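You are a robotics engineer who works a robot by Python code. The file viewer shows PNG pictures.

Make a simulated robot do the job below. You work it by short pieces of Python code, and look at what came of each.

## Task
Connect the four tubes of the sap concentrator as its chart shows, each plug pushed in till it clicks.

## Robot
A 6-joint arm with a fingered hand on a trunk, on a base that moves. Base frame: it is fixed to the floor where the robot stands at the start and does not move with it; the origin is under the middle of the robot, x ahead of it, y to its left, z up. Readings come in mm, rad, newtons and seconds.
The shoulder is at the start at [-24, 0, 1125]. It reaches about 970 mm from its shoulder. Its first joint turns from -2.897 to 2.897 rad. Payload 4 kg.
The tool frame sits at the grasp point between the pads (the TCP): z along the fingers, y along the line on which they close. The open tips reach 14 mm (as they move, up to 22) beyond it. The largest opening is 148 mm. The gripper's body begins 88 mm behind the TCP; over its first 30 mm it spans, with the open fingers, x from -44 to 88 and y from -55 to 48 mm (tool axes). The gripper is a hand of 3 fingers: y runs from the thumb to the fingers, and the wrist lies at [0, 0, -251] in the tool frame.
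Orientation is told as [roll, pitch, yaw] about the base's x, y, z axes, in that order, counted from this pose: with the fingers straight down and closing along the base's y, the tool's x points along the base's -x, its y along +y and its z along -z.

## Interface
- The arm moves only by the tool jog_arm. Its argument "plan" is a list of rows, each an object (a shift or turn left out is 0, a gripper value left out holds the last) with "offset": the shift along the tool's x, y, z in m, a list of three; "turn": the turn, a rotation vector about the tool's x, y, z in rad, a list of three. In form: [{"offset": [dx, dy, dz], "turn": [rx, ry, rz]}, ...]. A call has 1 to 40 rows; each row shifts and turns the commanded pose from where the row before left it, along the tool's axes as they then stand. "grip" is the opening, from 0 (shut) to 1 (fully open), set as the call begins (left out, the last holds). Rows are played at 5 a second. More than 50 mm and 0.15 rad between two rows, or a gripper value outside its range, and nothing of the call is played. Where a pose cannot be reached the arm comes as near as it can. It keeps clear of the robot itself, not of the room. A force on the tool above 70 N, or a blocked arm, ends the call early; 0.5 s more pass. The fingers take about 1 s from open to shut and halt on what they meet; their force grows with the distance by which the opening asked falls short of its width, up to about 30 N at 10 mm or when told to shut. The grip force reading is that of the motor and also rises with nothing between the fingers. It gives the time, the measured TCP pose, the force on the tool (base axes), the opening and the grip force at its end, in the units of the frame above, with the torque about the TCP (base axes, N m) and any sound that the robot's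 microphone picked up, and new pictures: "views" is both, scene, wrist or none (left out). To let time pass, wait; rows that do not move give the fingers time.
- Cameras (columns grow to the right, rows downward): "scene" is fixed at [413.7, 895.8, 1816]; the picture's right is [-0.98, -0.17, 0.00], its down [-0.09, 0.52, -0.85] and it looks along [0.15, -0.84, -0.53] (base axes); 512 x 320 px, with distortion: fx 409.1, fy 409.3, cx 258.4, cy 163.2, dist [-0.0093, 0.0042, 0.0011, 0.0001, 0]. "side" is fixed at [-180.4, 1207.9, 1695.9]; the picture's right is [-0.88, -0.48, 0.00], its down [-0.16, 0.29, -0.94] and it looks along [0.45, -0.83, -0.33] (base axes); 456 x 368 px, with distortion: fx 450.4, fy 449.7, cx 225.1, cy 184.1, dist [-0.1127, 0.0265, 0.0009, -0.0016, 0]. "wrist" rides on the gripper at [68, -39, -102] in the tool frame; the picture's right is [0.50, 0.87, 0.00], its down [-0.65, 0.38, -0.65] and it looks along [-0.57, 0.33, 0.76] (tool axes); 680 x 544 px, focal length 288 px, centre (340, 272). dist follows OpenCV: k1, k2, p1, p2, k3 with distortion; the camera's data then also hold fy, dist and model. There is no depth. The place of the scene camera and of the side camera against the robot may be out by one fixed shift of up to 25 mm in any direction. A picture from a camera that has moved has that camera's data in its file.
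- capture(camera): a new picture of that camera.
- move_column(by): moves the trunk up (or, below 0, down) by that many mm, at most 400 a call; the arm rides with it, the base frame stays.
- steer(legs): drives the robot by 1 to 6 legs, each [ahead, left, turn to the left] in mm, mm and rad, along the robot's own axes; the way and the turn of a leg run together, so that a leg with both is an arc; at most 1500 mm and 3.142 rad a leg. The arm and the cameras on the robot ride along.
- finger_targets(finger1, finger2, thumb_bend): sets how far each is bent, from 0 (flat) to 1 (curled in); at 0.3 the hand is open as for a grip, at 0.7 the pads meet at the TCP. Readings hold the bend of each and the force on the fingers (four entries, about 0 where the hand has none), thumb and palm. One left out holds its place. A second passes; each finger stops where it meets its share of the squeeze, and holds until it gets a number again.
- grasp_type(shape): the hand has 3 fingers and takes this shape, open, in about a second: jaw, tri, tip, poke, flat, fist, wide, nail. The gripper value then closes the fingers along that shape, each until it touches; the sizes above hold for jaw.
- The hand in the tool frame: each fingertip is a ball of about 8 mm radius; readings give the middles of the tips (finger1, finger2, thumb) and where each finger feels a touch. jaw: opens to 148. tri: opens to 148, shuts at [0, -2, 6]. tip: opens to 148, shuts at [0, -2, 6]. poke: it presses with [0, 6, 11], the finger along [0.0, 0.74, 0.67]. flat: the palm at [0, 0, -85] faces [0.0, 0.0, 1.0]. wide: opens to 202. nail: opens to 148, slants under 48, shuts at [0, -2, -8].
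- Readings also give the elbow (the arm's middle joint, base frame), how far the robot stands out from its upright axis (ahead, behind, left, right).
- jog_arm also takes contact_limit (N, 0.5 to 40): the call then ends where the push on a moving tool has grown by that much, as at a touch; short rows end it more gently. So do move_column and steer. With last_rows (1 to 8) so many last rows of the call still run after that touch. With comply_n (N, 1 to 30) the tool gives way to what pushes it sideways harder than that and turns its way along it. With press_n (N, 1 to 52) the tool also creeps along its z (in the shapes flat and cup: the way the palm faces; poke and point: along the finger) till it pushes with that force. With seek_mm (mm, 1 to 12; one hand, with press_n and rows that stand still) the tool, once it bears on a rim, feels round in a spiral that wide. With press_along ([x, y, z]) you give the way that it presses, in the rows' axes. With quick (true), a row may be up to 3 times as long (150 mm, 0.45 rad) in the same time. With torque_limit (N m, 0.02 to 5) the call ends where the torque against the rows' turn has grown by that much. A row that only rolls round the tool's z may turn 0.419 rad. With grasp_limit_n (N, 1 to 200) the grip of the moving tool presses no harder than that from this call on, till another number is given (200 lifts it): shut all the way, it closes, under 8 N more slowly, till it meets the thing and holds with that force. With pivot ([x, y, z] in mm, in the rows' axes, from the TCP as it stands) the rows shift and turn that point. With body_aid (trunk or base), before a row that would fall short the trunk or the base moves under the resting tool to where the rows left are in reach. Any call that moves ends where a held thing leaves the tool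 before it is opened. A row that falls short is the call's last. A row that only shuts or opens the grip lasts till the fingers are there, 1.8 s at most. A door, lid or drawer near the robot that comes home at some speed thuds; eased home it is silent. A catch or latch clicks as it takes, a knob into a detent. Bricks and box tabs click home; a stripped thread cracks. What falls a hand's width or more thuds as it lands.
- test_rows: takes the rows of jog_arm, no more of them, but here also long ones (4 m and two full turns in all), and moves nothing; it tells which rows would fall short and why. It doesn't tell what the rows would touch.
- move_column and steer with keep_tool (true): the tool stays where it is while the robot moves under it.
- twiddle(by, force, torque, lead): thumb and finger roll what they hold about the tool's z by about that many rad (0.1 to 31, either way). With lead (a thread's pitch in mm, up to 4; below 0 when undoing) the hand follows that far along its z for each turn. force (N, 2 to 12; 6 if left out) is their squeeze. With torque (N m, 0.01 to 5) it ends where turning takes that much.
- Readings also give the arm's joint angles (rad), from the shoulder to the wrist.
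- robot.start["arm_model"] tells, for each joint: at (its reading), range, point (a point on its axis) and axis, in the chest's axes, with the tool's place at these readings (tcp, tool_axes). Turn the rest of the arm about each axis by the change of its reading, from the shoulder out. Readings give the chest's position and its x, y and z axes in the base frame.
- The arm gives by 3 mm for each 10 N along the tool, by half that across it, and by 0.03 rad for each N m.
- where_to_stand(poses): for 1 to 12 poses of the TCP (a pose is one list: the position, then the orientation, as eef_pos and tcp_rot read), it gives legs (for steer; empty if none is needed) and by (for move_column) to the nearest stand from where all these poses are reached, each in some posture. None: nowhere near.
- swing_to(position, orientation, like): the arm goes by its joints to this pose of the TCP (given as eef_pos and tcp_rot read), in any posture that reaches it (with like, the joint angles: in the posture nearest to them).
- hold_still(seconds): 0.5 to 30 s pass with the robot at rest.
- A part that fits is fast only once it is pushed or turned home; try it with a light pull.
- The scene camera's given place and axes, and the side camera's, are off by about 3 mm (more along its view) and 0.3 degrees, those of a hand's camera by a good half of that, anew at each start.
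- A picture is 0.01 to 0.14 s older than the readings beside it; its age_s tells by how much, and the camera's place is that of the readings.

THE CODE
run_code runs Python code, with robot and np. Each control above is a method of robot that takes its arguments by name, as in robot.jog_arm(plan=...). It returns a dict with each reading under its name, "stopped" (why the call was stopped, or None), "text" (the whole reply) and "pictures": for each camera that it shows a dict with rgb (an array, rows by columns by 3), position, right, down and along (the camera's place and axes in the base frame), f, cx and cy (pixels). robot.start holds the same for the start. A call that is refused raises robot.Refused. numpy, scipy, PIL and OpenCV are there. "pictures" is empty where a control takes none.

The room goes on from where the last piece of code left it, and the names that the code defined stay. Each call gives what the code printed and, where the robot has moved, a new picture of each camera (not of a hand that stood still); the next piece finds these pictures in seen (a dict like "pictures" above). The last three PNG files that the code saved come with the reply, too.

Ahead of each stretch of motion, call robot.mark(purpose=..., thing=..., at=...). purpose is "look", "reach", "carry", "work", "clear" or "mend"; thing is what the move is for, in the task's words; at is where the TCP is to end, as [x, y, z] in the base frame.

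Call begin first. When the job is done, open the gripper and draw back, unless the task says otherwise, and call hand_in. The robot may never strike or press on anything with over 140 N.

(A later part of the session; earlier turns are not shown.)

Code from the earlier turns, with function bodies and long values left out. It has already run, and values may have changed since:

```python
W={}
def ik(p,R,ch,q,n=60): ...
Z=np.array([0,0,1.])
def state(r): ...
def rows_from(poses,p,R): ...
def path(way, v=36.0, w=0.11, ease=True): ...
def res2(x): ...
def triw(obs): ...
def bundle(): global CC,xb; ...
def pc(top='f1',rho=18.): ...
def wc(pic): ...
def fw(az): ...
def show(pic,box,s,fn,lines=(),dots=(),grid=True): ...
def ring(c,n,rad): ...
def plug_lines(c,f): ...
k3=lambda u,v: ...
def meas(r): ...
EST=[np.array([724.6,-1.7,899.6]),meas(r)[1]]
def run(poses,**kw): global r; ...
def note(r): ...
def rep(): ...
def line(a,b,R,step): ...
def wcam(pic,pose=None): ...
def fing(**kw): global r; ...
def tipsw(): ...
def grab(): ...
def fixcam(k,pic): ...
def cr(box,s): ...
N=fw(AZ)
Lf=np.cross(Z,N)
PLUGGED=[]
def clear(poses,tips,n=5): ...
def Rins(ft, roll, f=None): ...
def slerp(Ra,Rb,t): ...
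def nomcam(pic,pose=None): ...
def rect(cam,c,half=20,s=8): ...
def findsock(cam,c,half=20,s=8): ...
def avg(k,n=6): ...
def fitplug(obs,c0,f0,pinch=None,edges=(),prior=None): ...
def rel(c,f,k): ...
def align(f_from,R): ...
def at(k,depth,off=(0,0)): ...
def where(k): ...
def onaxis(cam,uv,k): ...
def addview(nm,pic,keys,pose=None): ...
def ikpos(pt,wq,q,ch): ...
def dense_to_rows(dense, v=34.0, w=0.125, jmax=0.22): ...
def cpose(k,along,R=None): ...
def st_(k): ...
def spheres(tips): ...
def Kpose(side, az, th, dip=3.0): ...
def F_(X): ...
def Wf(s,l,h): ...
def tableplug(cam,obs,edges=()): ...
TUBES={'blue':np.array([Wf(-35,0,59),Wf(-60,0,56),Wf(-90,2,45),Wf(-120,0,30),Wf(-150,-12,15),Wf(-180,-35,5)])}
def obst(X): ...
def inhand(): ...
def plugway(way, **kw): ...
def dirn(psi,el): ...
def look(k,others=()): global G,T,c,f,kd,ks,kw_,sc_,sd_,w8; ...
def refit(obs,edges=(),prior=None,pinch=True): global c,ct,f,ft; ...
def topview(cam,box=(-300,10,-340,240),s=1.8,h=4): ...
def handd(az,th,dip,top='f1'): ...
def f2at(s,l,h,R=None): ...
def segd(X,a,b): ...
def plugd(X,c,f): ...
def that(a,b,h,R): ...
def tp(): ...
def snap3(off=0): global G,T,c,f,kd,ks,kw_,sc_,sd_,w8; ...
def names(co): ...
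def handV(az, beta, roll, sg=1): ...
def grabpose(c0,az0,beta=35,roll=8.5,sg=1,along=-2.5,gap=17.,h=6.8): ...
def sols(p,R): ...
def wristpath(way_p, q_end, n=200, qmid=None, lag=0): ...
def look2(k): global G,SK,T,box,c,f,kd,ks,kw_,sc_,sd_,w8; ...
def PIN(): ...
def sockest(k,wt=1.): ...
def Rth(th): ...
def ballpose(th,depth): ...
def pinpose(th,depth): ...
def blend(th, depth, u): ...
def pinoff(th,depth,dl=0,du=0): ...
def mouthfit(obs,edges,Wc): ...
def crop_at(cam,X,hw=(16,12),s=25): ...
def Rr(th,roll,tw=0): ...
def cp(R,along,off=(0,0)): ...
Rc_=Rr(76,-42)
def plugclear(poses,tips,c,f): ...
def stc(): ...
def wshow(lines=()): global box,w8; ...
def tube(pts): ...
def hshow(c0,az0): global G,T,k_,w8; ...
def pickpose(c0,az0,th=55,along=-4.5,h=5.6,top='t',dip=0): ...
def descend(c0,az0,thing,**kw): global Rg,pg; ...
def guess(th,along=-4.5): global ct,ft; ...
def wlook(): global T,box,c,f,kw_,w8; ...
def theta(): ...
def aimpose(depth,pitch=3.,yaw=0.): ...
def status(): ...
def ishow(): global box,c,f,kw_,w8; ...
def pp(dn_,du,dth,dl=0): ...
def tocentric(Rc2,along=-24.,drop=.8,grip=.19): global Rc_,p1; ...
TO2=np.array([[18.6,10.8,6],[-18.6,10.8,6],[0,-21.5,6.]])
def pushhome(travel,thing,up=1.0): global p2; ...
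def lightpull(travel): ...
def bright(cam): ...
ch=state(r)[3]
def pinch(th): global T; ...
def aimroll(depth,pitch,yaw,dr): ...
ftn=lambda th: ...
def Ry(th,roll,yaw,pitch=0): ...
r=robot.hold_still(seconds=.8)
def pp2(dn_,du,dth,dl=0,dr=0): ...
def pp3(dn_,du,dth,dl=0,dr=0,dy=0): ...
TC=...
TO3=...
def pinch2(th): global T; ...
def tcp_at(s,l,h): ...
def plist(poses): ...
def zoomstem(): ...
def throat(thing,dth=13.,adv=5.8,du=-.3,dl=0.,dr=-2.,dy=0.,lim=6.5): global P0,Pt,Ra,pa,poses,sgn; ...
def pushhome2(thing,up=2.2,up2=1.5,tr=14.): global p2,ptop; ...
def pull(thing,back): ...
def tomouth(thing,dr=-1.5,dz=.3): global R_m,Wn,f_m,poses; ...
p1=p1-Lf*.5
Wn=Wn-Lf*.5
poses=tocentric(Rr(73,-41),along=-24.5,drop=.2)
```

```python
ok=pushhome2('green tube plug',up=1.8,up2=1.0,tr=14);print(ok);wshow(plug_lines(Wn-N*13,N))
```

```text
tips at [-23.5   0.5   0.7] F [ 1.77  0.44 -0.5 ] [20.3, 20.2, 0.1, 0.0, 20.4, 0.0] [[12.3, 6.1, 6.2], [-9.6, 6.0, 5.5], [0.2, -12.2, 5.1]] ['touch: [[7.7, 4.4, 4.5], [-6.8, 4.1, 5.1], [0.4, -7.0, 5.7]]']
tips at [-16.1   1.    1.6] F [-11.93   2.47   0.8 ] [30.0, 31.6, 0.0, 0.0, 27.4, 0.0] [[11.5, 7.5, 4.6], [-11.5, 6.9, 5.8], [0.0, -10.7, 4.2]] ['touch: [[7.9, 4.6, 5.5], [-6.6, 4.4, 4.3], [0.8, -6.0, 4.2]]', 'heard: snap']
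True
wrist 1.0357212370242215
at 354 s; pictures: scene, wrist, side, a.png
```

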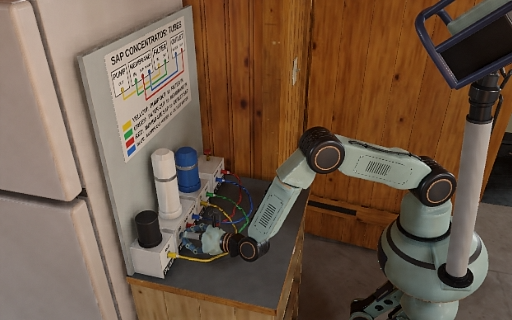

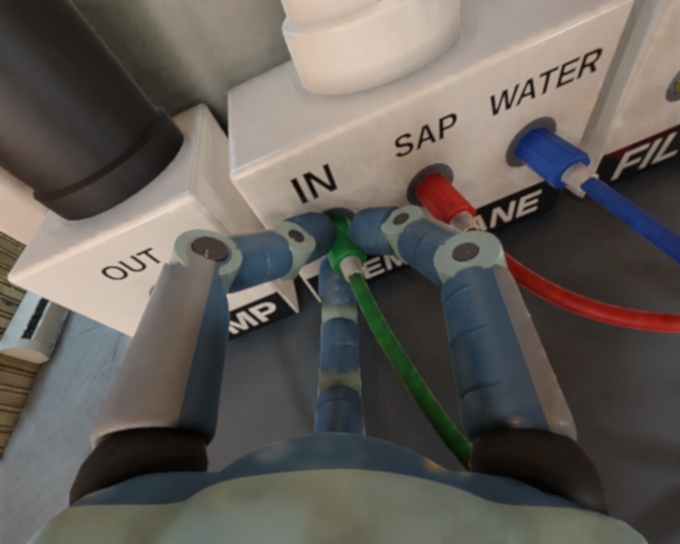

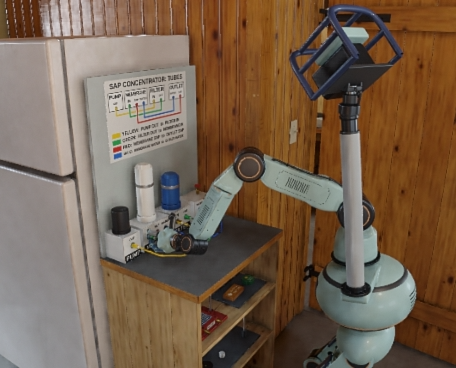

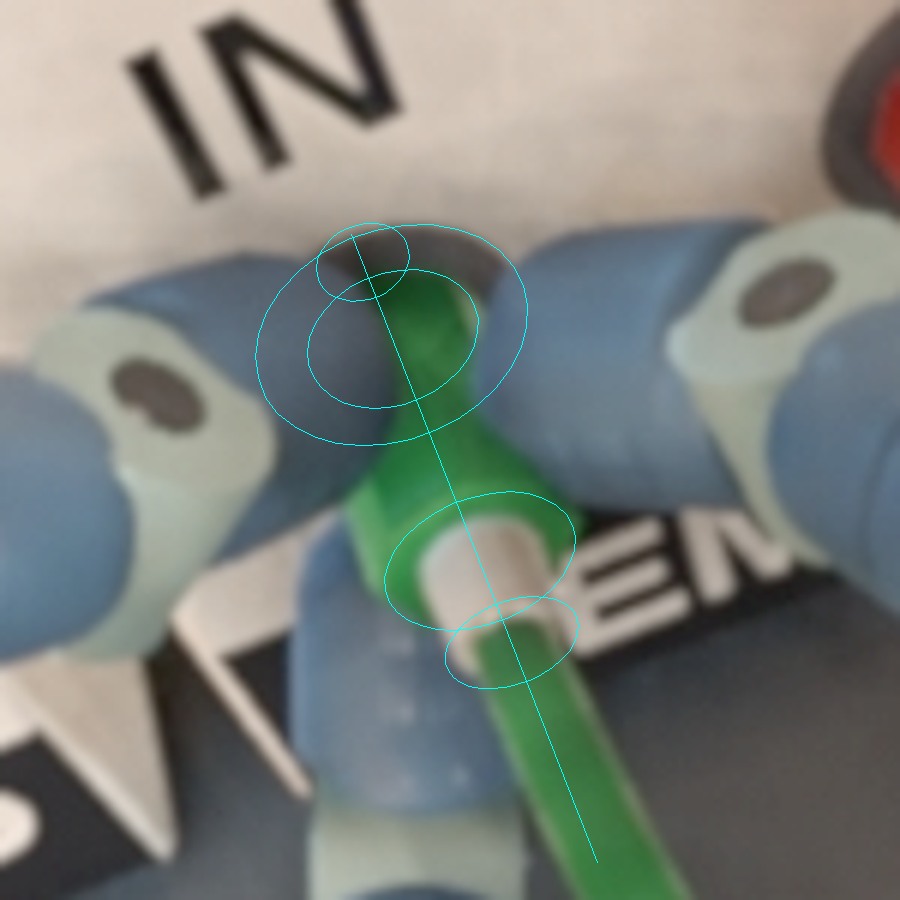

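```python
EST[0]=EST[0].copy();pull('green tube plug',8.6);PLUGGED.append('min')
TUBES['green']=tube([(-34,-134.5,59),(-100,-130,54),(-160,-95,38),(-185,-20,28),(-160,52,36),(-100,92,52),(-34,100,59)])
pa=EST[0].copy();up_=-Rc_[:,1];up_=up_-N*(up_@N)
Rf=Ry(62,-30,-4);pf=Wf(-185,60,175)
poses=path([(pa,Rc_),(pa-N*13+up_*7+Z*2,Rc_),(pa-N*34+up_*22+Z*14,slerp(Rc_,Rf,.15)),(Wf(-110,100,140),slerp(Rc_,Rf,.6)),(pf,Rf)],v=30)
for p_,R_ in poses: print(F_(p_+R_@[0,0,6]).round(0),clear([(p_,R_)],TO3,3))
q_=np.array(state(r)[2])
for p_ in poses: q_=ik(p_[0],p_[1],ch,q_)[0]
print(q_.round(2),robot.test_rows(plan=rows_from(poses,*EST))['text'])
```

```text
tips at [-16.5   0.7   1.1] F [ 4.91  2.59 -0.6 ] [28.0, 28.2, 0.0, 0.1, 27.0, 0.0] [[11.5, 7.5, 4.6], [-11.1, 5.8, 5.4], [0.0, -10.7, 4.2]] ['touch: [[8.0, 5.1, 5.5], [-6.9, 4.0, 4.9], [0.5, -6.1, 6.3]]']
[-26. 102.  66.] [('plug min', (2.9, 'f2tip')), ('tube green', (7.3, 'f2tip')), ('plug msap', (8.3, 'f1dip'))]
[-40. 109.  78.] [('plug min', (0.6, 'f2tip')), ('tube green', (6.0, 'f2tip')), ('tube yel', (9.9, 'f2prox'))]
[-57. 113.  96.] [('plug min', (12.9, 'f2tip')), ('tube yel', (13.4, 'f2pip')), ('tube green', (17.0, 'f2tip'))]
[-75. 108. 114.] [('tube green', (30.9, 'f2tip')), ('tube yel', (32.8, 'f2pip')), ('plug min', (33.3, 'f2tip'))]
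[-94. 102. 131.] [('tube green', (47.0, 'f2tip')), ('plug min', (56.7, 'f2tip')), ('tube yel', (57.0, 'f2pip'))]
[-115.   94.  144.] [('tube green', (62.5, 'f2tip')), ('plug min', (80.8, 'f2tip')), ('tube yel', (80.9, 'f2pip'))]
[-136.   84.  156.] [('tube green', (77.9, 'f2tip')), ('tube yel', (102.6, 'f2mid')), ('plug min', (104.7, 'f2tip'))]
[-157.   72.  165.] [('tube green', (92.4, 'f2tip')), ('tube yel', (119.1, 'f2dip')), ('tube red', (124.9, 'f2tip'))]
[-172.   63.  170.] [('tube green', (101.7, 'f2tip')), ('tube yel', (128.3, 'f2dip')), ('table', (132.0, 'f2pip'))]
[-180.   58.  173.] [('tube green', (106.0, 'f2tip')), ('tube yel', (132.6, 'f2dip')), ('table', (134.6, 'f2pip'))]
[-0.55  0.41  2.17  1.18 -0.99  2.07] every row is in reach
fingertips at the last pose, as now bent (base frame): [[660.0, -85.0, 1033.0], [664.0, -65.0, 1022.0], [670.0, -68.0, 1041.0]]
at 355 s; pictures: scene, wrist, side
```

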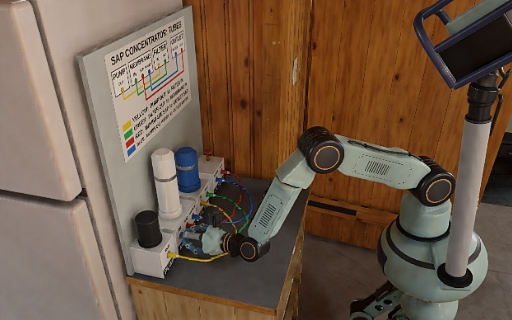

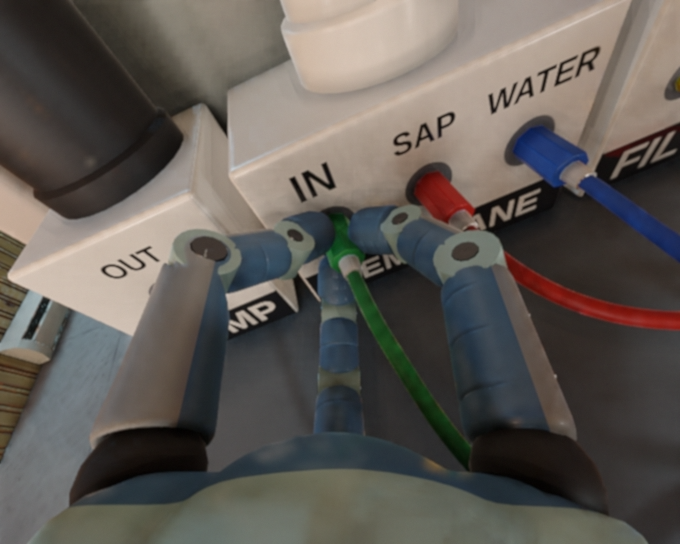

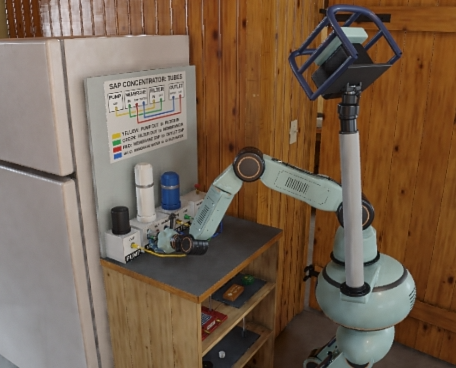

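```python
poses=path([(pa,Rc_),(pa-N*14+up_*8,Rc_),(pa-N*34+up_*27+Z*5,slerp(Rc_,Rf,.1)),(Wf(-110,105,140),slerp(Rc_,Rf,.6)),(pf,Rf)],v=30)
for p_,R_ in poses[:5]: print(F_(p_+R_@[0,0,6]).round(0),clear([(p_,R_)],TO3,3))
TW=[[71,41,6],[-71,41,6],[0,-82,6]];print(clear(poses[5:],TW,3))
if clear(poses,TO3,1)[0][1][0]>2:
    robot.mark(purpose='clear',thing='green tube plug',at=[float(x) for x in pf])
    run([(pa+N*1.5,Rc_),(pa+N*1.5,Rc_),(pa-N*2+up_*1,Rc_)]+poses[:5],grip=.21);tp()
    if np.linalg.norm(r['wrist_force'])<2.5 and not r['stopped']:
        run(poses[5:],grip=1);tp()
```

```text
[-27. 102.  65.] [('plug min', (3.7, 'f2tip')), ('plug msap', (7.9, 'f1dip')), ('tube green', (8.0, 'f2tip'))]
[-41. 111.  75.] [('plug min', (3.4, 'f2tip')), ('tube yel', (6.4, 'f2prox')), ('tube green', (8.8, 'f2tip'))]
[-59. 115.  93.] [('tube yel', (8.9, 'f2pip')), ('plug min', (14.6, 'f2tip')), ('tube green', (18.0, 'f2tip'))]
[-76. 112. 113.] [('tube yel', (30.1, 'f2pip')), ('tube green', (31.4, 'f2tip')), ('plug min', (34.3, 'f2tip'))]
[-95. 106. 131.] [('tube green', (48.6, 'f2tip')), ('tube yel', (56.1, 'f2pip')), ('plug min', (58.0, 'f2tip'))]
[('tube yel', (35.0, 'f2tip')), ('tube green', (46.9, 'f2tip')), ('table', (60.9, 'f2dip'))]
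[[-100.0, 84.5, 133.1], [-99.0, 116.9, 109.8], [-86.1, 118.5, 148.2]] [-1.0, 0.0, -0.6] [0.62, 0.62, 0.62] [0.0, 0.1, 0.0, 0.0, 0.0, 0.0] [[19.4, 11.5, 6.3], [-20.5, 11.8, 6.3], [0.1, -23.2, 5.8]] []
[[-204.0, -19.7, 177.2], [-195.8, 102.8, 105.5], [-138.9, 91.7, 235.4]] [0.2, 0.2, 0.1] [0.3, 0.3, 0.31] [0.0, 0.0, 0.0, 0.0, 0.0, 0.0] [[70.8, 41.1, 6.0], [-71.4, 41.6, 6.4], [0.0, -81.4, 6.2]] []
at 359 s; pictures: scene, wrist, side
```

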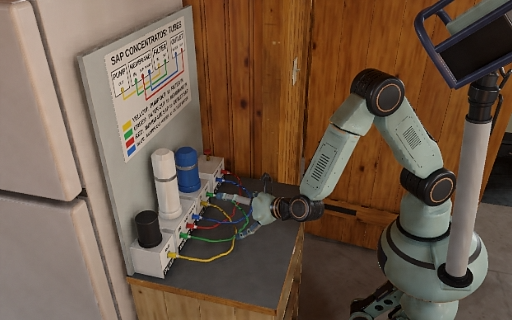

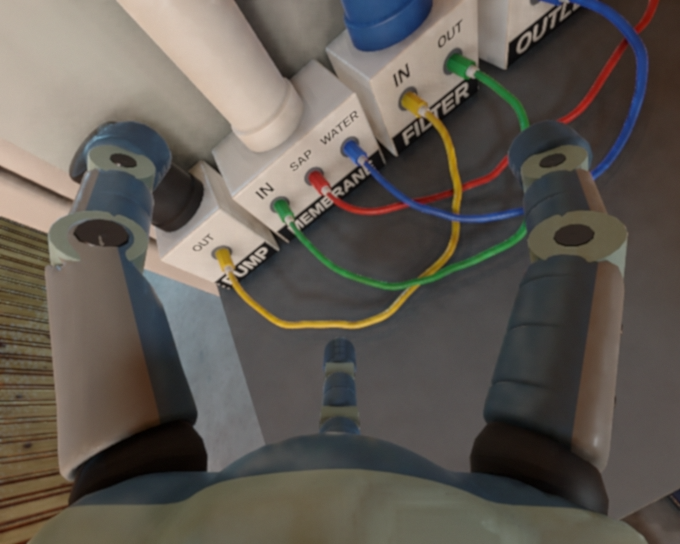

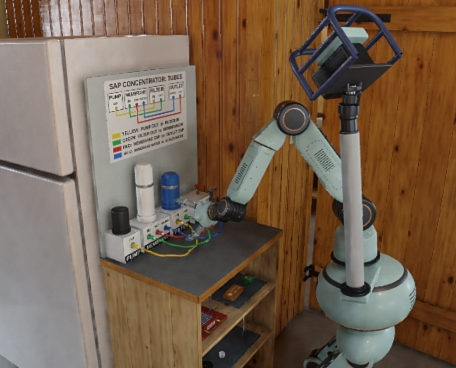

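```python
wz=wcam(avg('wrist',4),meas(r));sc_=fixcam('scene',avg('scene',6))
L=[]
for k in ['pump','min','msap','mwat','fin','fout','owat','osap']: L+=[ring(W[k]-N*26,N,7.7)]
show(wz,(190,0,570,290),3,'a.png')
show(sc_,(155,160,255,275),9,'b.png',L)
show(sc_,(100,15,195,165),7,'c.png')
print(PLUGGED,r['wrist_force'])
```

```text
wrist 0.7982140282583622
scene 0.8000406901041667
['mwat', 'msap', 'pump', 'osap', 'fin', 'owat', 'fout', 'min'] [0.2, 0.2, 0.1]
at 359 s; pictures: a.png, b.png, c.png
```

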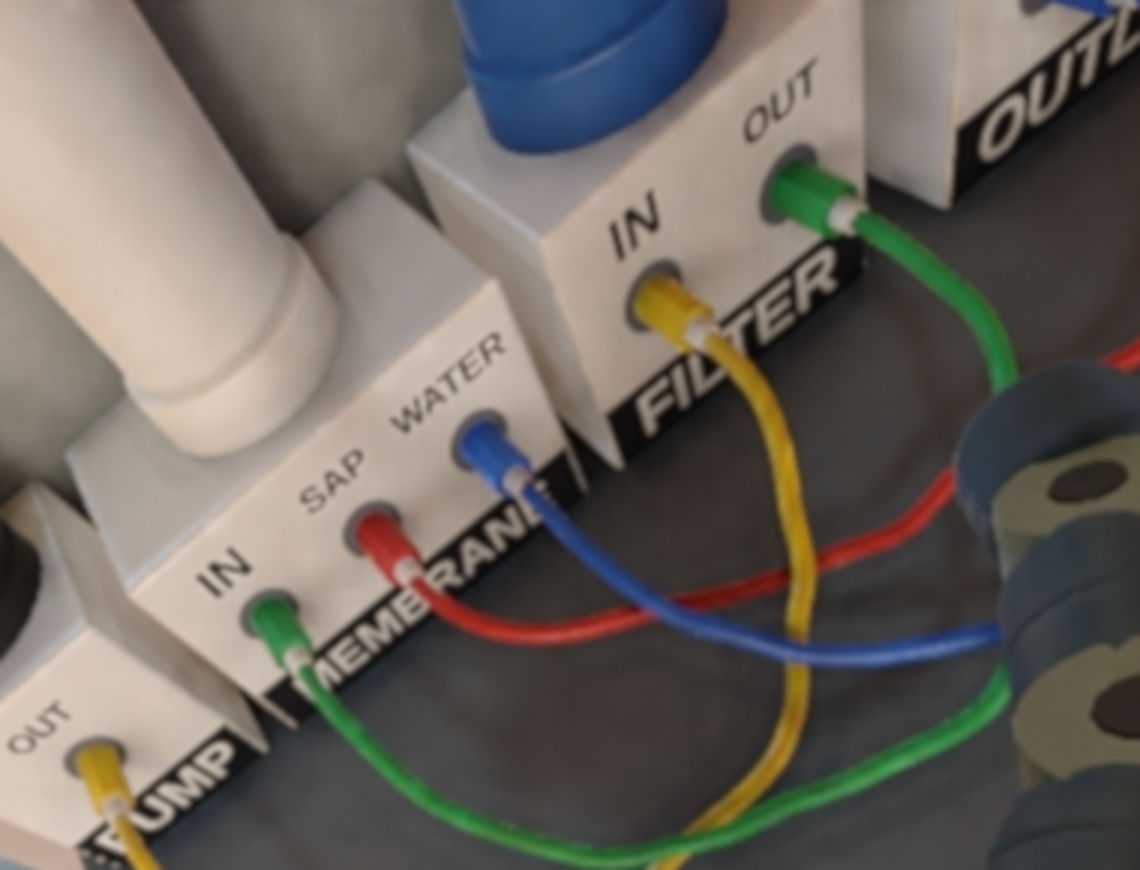

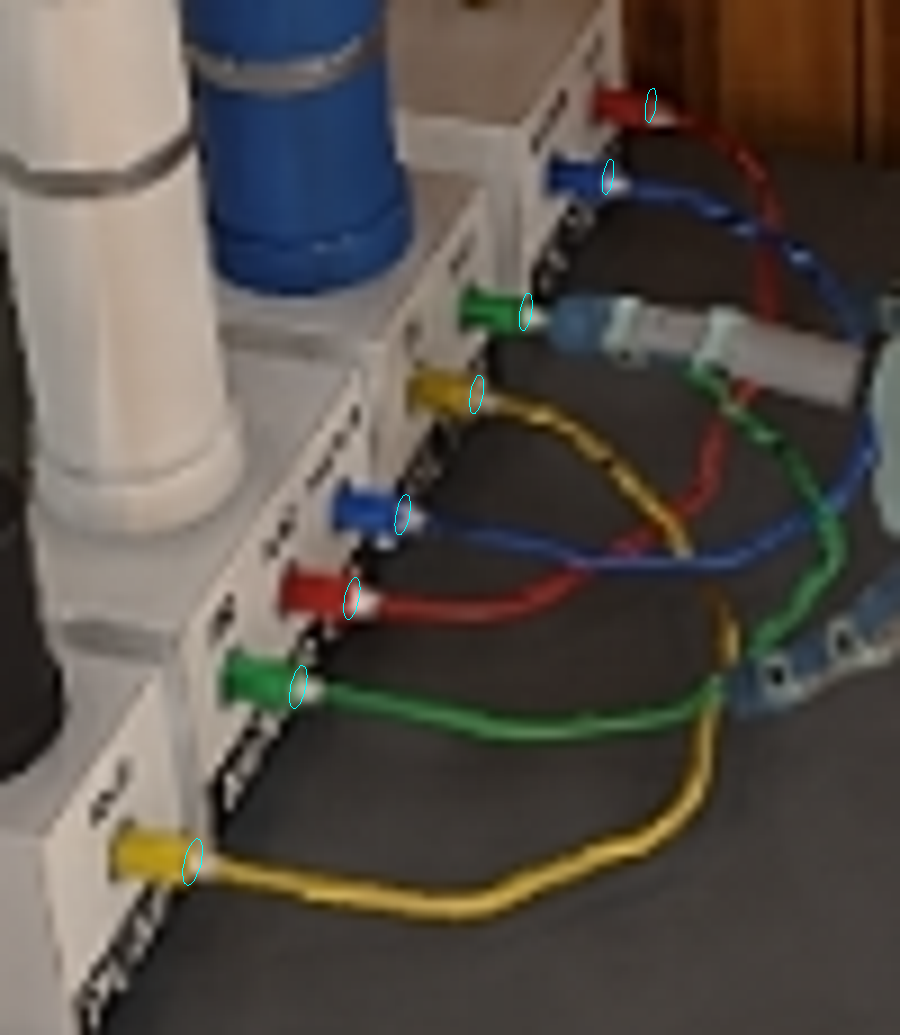

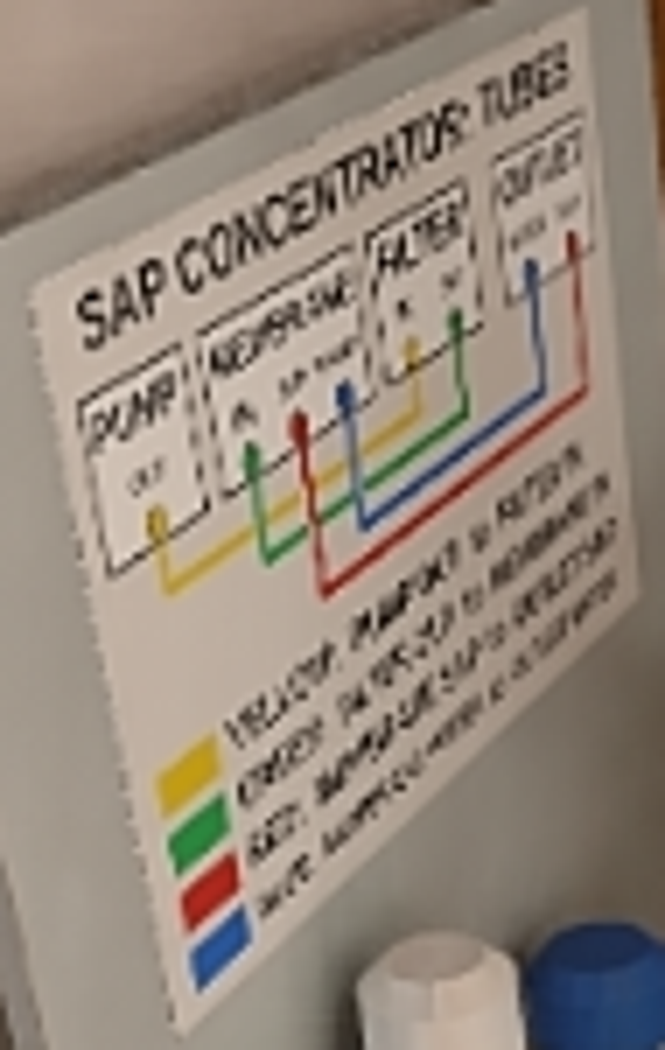

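Request:
hand_in()

```text
Handed in.
```

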